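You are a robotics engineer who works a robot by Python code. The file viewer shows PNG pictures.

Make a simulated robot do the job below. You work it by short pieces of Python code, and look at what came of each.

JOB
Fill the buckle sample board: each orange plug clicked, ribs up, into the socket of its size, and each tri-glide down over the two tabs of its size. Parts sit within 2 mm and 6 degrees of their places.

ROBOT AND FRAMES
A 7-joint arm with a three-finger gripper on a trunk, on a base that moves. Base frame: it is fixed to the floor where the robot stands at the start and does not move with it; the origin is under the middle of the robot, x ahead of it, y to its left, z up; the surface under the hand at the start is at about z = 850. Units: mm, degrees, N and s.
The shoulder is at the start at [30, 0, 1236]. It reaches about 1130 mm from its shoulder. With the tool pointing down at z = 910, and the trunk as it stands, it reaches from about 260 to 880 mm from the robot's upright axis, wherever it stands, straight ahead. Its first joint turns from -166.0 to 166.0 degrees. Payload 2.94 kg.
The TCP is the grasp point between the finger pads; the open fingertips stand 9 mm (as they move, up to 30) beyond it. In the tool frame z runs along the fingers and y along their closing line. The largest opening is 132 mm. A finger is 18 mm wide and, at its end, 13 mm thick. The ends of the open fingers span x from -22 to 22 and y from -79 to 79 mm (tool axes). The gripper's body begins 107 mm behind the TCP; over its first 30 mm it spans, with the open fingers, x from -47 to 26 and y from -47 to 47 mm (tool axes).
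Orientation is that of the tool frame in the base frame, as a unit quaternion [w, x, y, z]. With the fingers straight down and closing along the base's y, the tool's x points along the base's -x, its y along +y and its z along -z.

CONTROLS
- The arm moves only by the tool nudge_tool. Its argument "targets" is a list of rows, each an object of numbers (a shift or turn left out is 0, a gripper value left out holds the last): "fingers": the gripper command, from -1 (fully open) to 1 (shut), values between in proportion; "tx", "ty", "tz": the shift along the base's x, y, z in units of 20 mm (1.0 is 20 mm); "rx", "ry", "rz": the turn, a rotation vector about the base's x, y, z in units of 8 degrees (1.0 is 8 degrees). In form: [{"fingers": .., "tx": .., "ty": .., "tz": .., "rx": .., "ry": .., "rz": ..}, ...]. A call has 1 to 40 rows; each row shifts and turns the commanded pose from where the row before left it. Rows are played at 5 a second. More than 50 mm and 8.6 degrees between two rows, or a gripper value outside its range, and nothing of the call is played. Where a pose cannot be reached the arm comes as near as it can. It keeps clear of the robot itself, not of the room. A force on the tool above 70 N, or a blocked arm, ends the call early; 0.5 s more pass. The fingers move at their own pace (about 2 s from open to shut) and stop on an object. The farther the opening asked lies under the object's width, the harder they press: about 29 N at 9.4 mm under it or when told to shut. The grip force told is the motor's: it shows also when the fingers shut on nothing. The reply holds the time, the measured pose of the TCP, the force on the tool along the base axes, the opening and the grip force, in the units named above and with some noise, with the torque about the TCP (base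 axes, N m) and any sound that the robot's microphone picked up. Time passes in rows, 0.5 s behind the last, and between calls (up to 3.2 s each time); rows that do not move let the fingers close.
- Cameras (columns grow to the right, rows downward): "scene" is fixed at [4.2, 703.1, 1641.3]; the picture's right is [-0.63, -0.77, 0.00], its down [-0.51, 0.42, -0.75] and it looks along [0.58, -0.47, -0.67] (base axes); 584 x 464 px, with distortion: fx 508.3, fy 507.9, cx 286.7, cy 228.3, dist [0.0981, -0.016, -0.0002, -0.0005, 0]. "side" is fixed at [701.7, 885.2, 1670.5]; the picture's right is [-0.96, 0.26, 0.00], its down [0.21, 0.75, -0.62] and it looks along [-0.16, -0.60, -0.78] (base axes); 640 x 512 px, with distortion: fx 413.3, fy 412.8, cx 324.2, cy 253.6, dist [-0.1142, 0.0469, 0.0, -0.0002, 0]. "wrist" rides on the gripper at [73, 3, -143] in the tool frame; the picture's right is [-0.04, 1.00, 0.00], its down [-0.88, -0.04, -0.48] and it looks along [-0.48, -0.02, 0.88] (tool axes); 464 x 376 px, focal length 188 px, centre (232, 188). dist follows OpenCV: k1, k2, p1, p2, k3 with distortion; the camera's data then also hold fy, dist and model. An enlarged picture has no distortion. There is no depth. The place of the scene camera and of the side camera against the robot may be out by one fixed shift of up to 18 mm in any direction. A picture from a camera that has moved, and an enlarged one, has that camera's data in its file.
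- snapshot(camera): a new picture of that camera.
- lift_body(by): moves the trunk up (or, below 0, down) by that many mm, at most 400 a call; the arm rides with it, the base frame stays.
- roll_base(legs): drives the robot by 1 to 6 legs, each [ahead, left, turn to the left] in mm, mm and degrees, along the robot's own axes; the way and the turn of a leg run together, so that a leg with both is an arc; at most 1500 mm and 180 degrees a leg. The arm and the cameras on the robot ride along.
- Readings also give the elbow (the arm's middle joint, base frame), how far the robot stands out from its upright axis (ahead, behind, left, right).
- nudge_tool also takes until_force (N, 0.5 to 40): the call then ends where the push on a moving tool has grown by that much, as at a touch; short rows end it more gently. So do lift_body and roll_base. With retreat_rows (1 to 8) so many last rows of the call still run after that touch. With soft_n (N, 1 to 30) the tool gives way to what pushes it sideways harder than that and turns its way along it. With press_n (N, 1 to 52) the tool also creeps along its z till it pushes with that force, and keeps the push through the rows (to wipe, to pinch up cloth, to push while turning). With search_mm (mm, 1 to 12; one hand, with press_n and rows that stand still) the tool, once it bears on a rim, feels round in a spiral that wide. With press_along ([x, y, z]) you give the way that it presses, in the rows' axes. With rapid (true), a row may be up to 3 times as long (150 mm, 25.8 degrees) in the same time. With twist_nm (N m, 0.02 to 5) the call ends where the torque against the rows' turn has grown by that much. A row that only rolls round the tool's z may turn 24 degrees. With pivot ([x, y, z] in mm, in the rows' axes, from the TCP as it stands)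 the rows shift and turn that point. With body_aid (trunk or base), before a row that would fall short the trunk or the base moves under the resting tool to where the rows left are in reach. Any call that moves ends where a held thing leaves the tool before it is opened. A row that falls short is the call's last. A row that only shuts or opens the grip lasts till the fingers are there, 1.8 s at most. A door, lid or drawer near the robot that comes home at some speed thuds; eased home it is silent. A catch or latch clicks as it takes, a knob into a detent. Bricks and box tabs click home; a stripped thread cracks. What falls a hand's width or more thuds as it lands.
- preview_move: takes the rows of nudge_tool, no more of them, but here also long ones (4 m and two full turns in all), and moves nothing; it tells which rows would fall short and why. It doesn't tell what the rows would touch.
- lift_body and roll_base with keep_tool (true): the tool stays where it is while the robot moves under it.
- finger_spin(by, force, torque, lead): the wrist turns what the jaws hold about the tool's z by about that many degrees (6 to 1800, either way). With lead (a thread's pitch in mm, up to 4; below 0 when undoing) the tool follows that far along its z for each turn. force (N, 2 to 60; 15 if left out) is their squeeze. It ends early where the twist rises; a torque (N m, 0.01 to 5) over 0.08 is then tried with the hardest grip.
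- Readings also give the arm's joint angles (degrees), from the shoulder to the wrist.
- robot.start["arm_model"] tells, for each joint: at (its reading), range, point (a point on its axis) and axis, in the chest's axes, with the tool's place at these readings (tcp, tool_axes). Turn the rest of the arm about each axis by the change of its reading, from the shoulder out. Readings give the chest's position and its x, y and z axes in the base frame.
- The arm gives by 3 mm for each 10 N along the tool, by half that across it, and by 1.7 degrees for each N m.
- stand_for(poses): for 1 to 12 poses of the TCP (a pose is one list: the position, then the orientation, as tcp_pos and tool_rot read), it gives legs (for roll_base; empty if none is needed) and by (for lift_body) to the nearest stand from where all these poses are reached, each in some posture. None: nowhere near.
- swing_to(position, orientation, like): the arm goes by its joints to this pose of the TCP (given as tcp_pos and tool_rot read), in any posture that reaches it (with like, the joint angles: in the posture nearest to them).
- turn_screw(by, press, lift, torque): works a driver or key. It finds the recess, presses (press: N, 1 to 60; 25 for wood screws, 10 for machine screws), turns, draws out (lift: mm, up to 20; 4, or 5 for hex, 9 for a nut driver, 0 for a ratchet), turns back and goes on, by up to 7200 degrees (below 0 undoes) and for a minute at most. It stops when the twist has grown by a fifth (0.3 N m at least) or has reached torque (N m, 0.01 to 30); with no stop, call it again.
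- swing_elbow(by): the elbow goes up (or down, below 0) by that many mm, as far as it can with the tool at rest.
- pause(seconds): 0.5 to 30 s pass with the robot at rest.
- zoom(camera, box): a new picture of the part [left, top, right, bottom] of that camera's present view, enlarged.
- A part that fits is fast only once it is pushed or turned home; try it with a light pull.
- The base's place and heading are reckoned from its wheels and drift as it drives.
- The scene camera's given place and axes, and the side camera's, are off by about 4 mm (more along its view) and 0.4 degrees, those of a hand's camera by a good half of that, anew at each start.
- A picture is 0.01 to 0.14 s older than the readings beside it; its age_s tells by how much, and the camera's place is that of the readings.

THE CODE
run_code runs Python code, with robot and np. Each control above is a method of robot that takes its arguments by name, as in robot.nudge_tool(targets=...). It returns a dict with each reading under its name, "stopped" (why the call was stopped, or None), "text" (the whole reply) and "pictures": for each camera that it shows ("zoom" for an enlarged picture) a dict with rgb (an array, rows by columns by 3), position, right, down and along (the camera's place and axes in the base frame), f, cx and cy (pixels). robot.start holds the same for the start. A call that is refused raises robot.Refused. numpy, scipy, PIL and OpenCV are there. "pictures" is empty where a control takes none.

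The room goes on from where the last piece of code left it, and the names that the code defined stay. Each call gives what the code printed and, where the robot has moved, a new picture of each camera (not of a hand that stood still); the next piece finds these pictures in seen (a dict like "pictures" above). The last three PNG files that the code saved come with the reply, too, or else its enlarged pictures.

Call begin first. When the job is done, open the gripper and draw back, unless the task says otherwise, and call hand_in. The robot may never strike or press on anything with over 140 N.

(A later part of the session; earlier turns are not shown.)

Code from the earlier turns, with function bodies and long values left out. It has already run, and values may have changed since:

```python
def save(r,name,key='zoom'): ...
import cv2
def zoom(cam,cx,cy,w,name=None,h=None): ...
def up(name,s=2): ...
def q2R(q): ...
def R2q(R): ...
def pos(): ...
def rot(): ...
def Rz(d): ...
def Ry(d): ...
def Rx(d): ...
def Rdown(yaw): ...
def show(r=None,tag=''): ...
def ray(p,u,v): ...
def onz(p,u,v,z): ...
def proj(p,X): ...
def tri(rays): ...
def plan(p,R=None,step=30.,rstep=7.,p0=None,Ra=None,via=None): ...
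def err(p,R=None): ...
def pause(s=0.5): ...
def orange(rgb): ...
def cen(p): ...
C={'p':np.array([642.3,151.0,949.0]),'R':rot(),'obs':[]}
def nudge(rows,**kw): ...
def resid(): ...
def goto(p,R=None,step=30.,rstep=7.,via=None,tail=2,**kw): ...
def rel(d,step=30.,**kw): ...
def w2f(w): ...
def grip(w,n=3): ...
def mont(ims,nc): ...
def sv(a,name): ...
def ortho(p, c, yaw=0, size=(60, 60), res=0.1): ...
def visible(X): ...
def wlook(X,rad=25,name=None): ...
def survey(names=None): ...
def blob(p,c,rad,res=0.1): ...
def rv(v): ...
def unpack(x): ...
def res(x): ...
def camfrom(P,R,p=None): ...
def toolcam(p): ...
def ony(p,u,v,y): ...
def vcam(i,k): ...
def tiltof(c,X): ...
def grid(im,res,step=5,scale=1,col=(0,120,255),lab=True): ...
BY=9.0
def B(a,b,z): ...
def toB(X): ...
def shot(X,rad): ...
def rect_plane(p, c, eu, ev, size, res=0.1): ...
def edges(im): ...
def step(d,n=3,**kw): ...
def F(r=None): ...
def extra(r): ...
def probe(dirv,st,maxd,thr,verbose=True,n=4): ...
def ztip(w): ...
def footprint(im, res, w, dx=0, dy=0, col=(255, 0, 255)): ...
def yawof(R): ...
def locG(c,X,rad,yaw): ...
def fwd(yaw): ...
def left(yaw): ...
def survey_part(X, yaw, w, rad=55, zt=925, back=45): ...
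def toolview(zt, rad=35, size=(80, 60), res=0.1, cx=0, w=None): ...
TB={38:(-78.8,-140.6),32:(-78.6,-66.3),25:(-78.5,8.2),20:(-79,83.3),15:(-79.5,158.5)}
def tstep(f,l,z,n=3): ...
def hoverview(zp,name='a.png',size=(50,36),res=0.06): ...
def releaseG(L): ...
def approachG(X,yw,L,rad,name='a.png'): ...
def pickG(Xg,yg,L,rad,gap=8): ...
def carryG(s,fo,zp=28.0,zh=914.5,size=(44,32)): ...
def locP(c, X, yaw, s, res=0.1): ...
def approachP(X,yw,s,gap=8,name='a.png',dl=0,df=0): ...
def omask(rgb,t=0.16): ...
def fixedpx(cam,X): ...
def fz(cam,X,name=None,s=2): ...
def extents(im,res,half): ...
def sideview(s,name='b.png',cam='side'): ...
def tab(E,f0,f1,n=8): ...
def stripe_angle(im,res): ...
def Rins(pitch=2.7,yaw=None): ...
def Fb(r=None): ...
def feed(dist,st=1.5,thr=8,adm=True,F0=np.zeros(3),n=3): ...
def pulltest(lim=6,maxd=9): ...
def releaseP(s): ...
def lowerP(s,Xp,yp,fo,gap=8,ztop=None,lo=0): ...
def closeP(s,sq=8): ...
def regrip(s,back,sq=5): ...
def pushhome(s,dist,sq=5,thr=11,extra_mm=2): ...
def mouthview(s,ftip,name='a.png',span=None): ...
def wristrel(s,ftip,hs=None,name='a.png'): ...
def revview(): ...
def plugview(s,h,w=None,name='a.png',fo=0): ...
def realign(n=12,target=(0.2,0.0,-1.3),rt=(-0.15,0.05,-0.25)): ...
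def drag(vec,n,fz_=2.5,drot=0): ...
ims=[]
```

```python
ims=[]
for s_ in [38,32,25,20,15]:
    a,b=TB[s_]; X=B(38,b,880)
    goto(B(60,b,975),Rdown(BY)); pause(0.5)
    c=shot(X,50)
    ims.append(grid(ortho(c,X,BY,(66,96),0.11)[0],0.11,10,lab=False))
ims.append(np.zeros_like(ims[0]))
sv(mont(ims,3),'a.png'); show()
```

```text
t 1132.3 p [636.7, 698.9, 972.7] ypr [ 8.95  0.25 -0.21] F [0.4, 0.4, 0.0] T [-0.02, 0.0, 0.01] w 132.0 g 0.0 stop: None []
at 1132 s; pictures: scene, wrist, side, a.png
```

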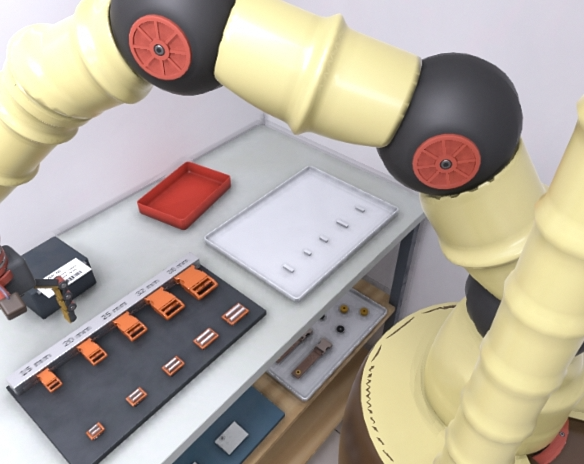

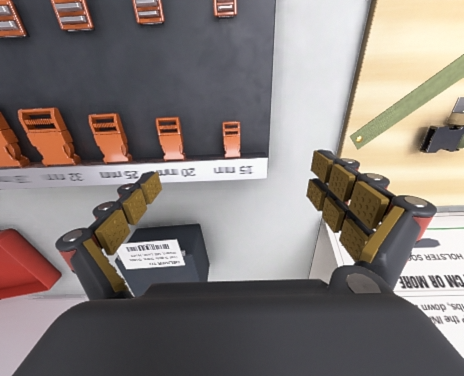

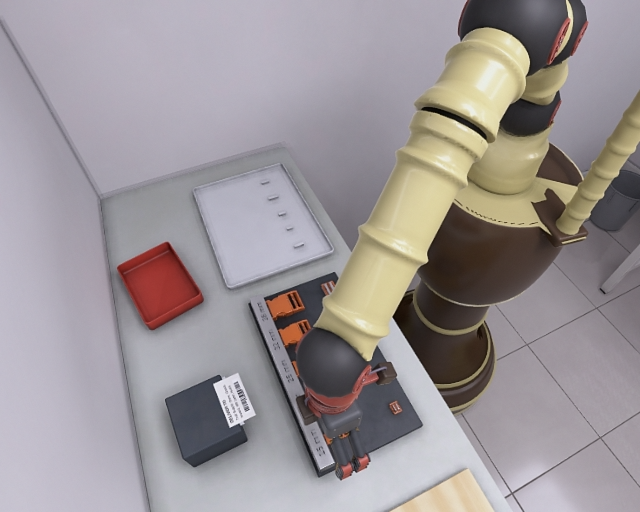

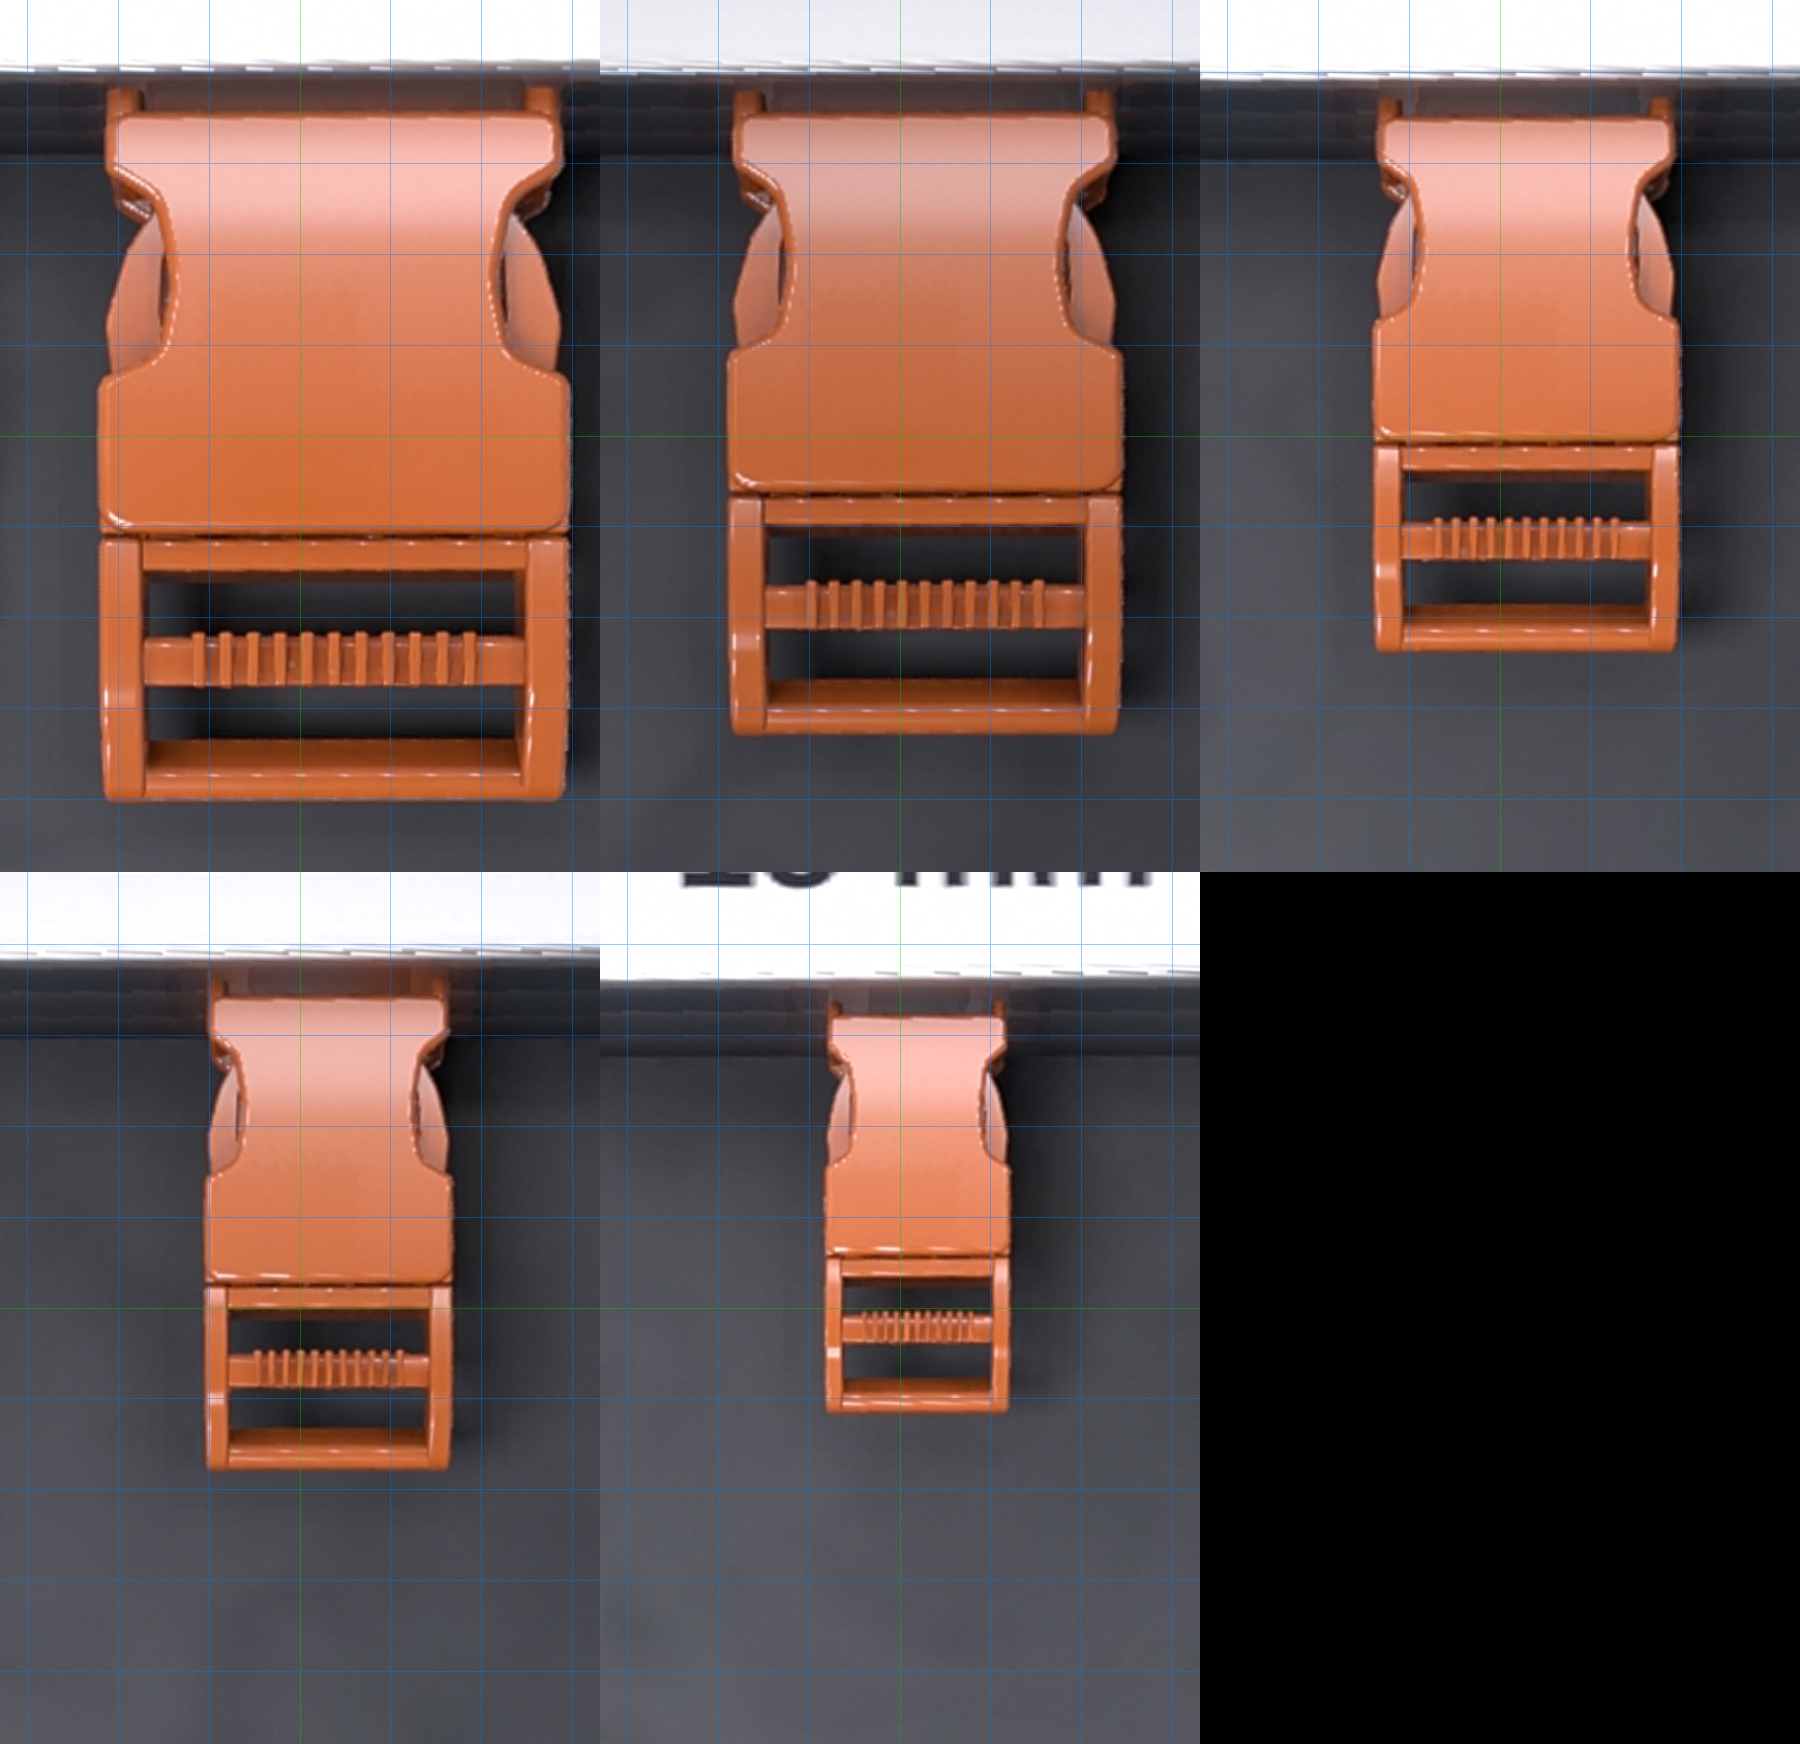

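```python
rel([0,0,90]); goto([560,130,1080],Rdown(0)); pause(1.0); show()
ims=[]
for s_ in [15,20,25,32,38]:
    a,b=TB[s_]; p=fz('scene',B(a,b,874)); im=p['rgb'].astype(np.uint8); H,W=im.shape[:2]
    ims.append(cv2.resize(im,(640,508),interpolation=cv2.INTER_CUBIC))
ims.append(np.zeros_like(ims[0])); sv(mont(ims,3),'a.png')
n1=robot.snapshot(camera='scene')['pictures']['scene']['rgb']; n2=robot.snapshot(camera='side')['pictures']['side']['rgb']
sv(np.hstack([robot.start['pictures']['scene']['rgb'],n1]),'b.png'); sv(np.hstack([robot.start['pictures']['side']['rgb'],n2]),'c.png')
```

```text
t 1139.8 p [557.7, 132.2, 1080.2] ypr [0.11 0.23 0.  ] F [0.5, 1.1, -0.6] T [0.02, 0.01, 0.0] w 132.0 g 0.1 stop: None []
at 1140 s; pictures: scene, wrist, side, a.png, b.png, c.png
```

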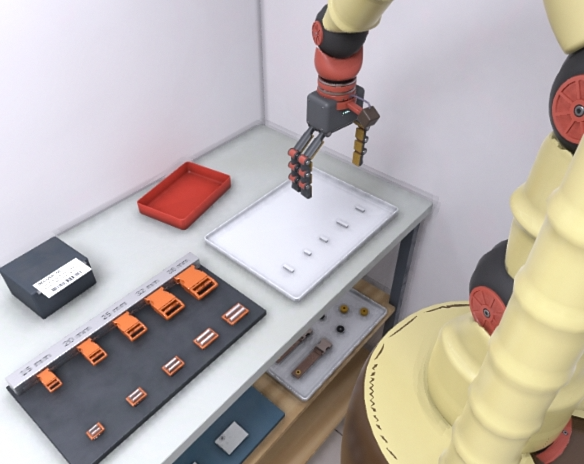

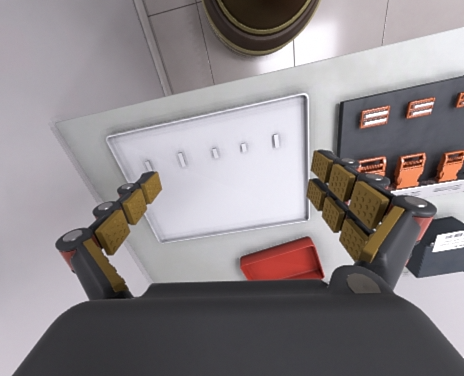

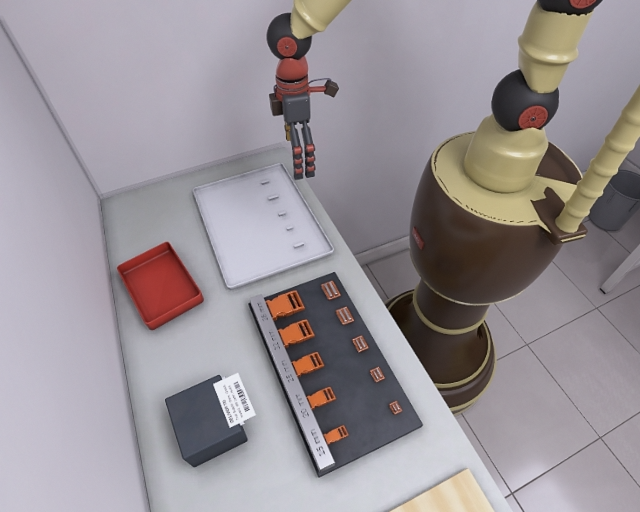

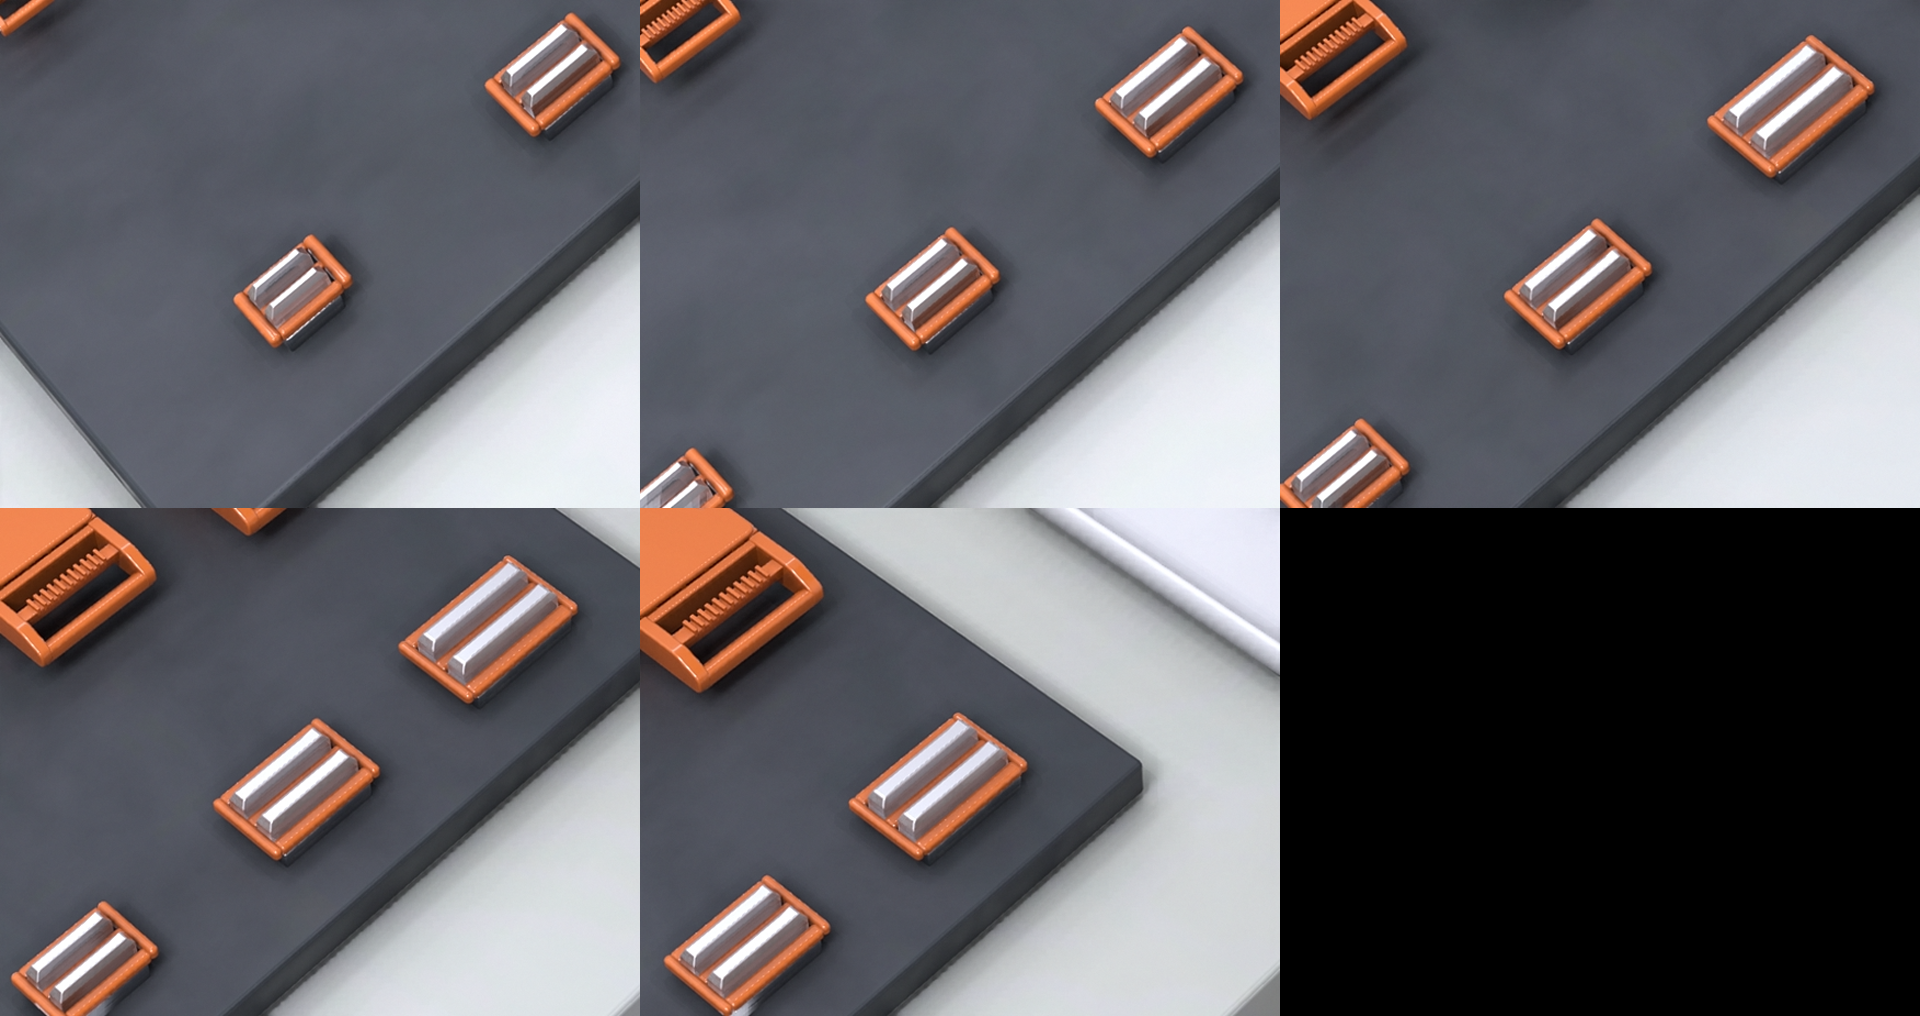

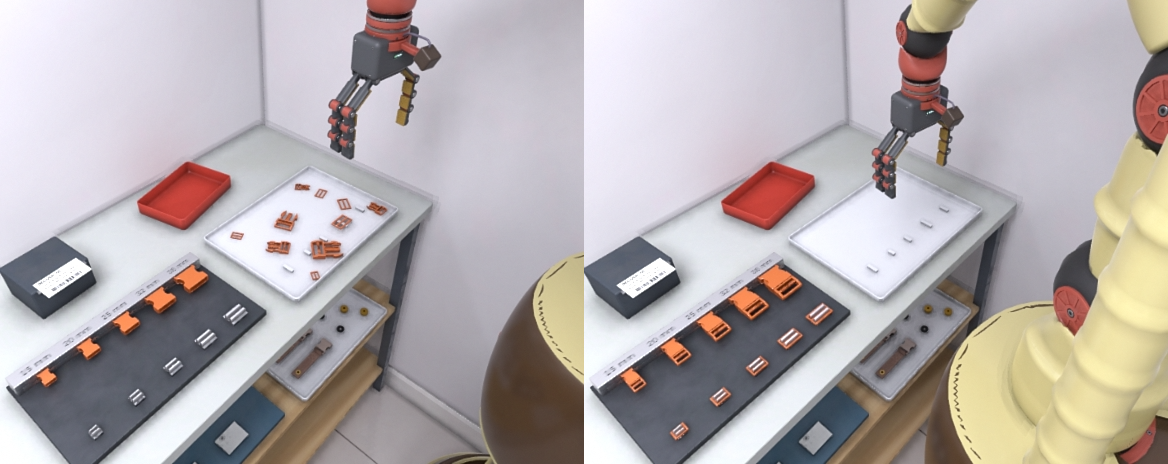

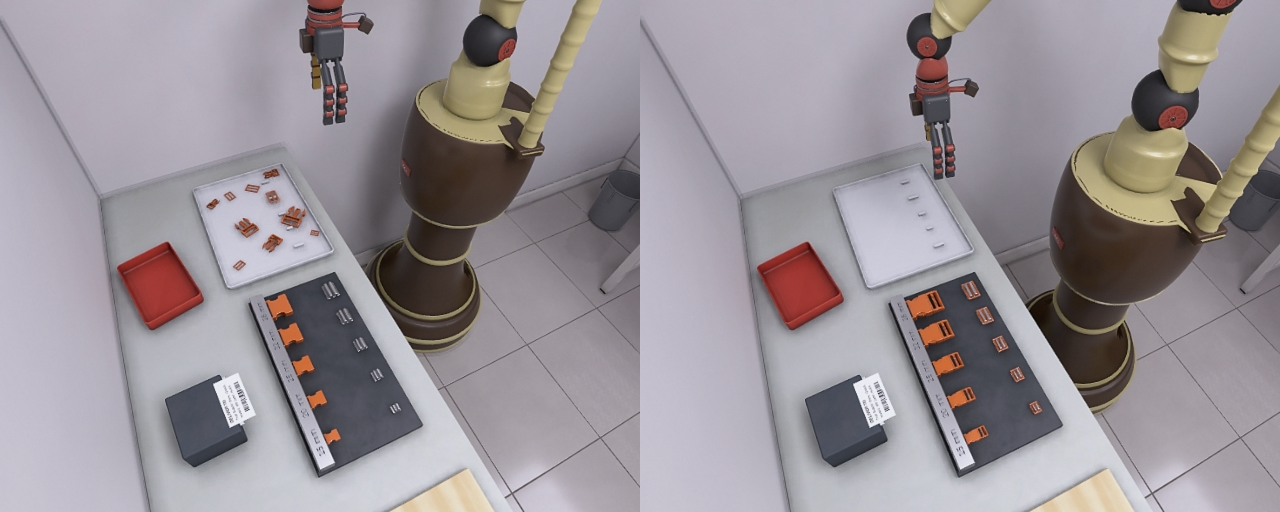

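```python
a0=robot.start['pictures']['side']['rgb'].astype(np.uint8); a1=n2.astype(np.uint8)
g0=cv2.cvtColor(a0,cv2.COLOR_RGB2GRAY); g1=cv2.cvtColor(a1,cv2.COLOR_RGB2GRAY)
ov=np.dstack([g0,g1,g1]); sv(cv2.resize(ov[140:490,100:440],None,fx=3,fy=3,interpolation=cv2.INTER_CUBIC),'a.png')
for nm,(u,v) in dict(trayA=(196,189),trayB=(228,287),trayC=(331,253),board=(420,427),red=(152,326),box=(195,463)).items():
    t=cv2.resize(g0[v-9:v+9,u-9:u+9],None,fx=4,fy=4,interpolation=cv2.INTER_CUBIC); w_=cv2.resize(g1[v-17:v+17,u-17:u+17],None,fx=4,fy=4,interpolation=cv2.INTER_CUBIC)
    m=cv2.matchTemplate(w_,t,cv2.TM_CCOEFF_NORMED); _,sc,_,loc=cv2.minMaxLoc(m); print(nm,(np.array(loc)-32)/4,'px',round(sc,2))
```

```text
trayA [0. 0.] px 0.98
trayB [ 0.   -0.25] px 0.99
trayC [ 0.   -0.25] px 0.99
board [0. 0.] px 1.0
red [0. 0.] px 1.0
box [0. 0.] px 1.0
at 1140 s; pictures: a.png
```

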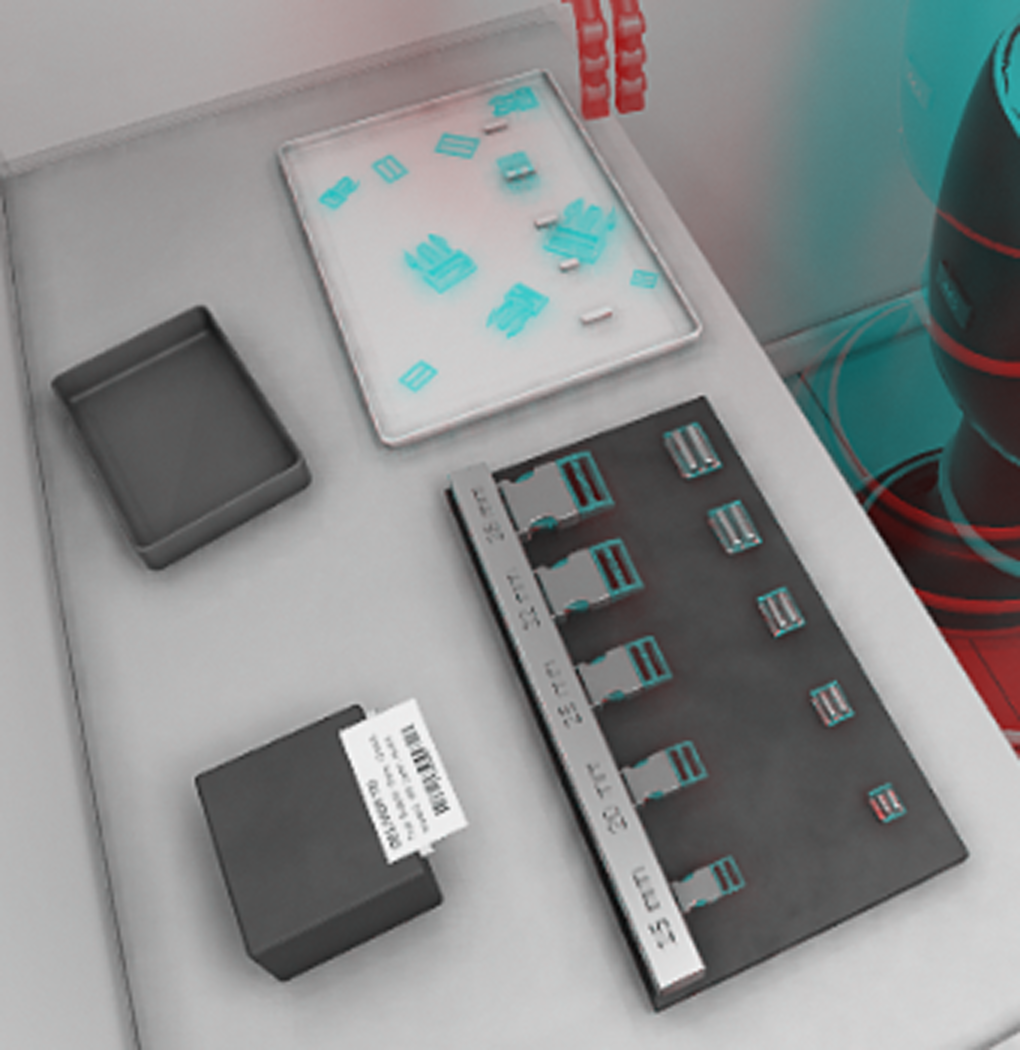

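Request:
hand_in()

```text
Handed in.
```

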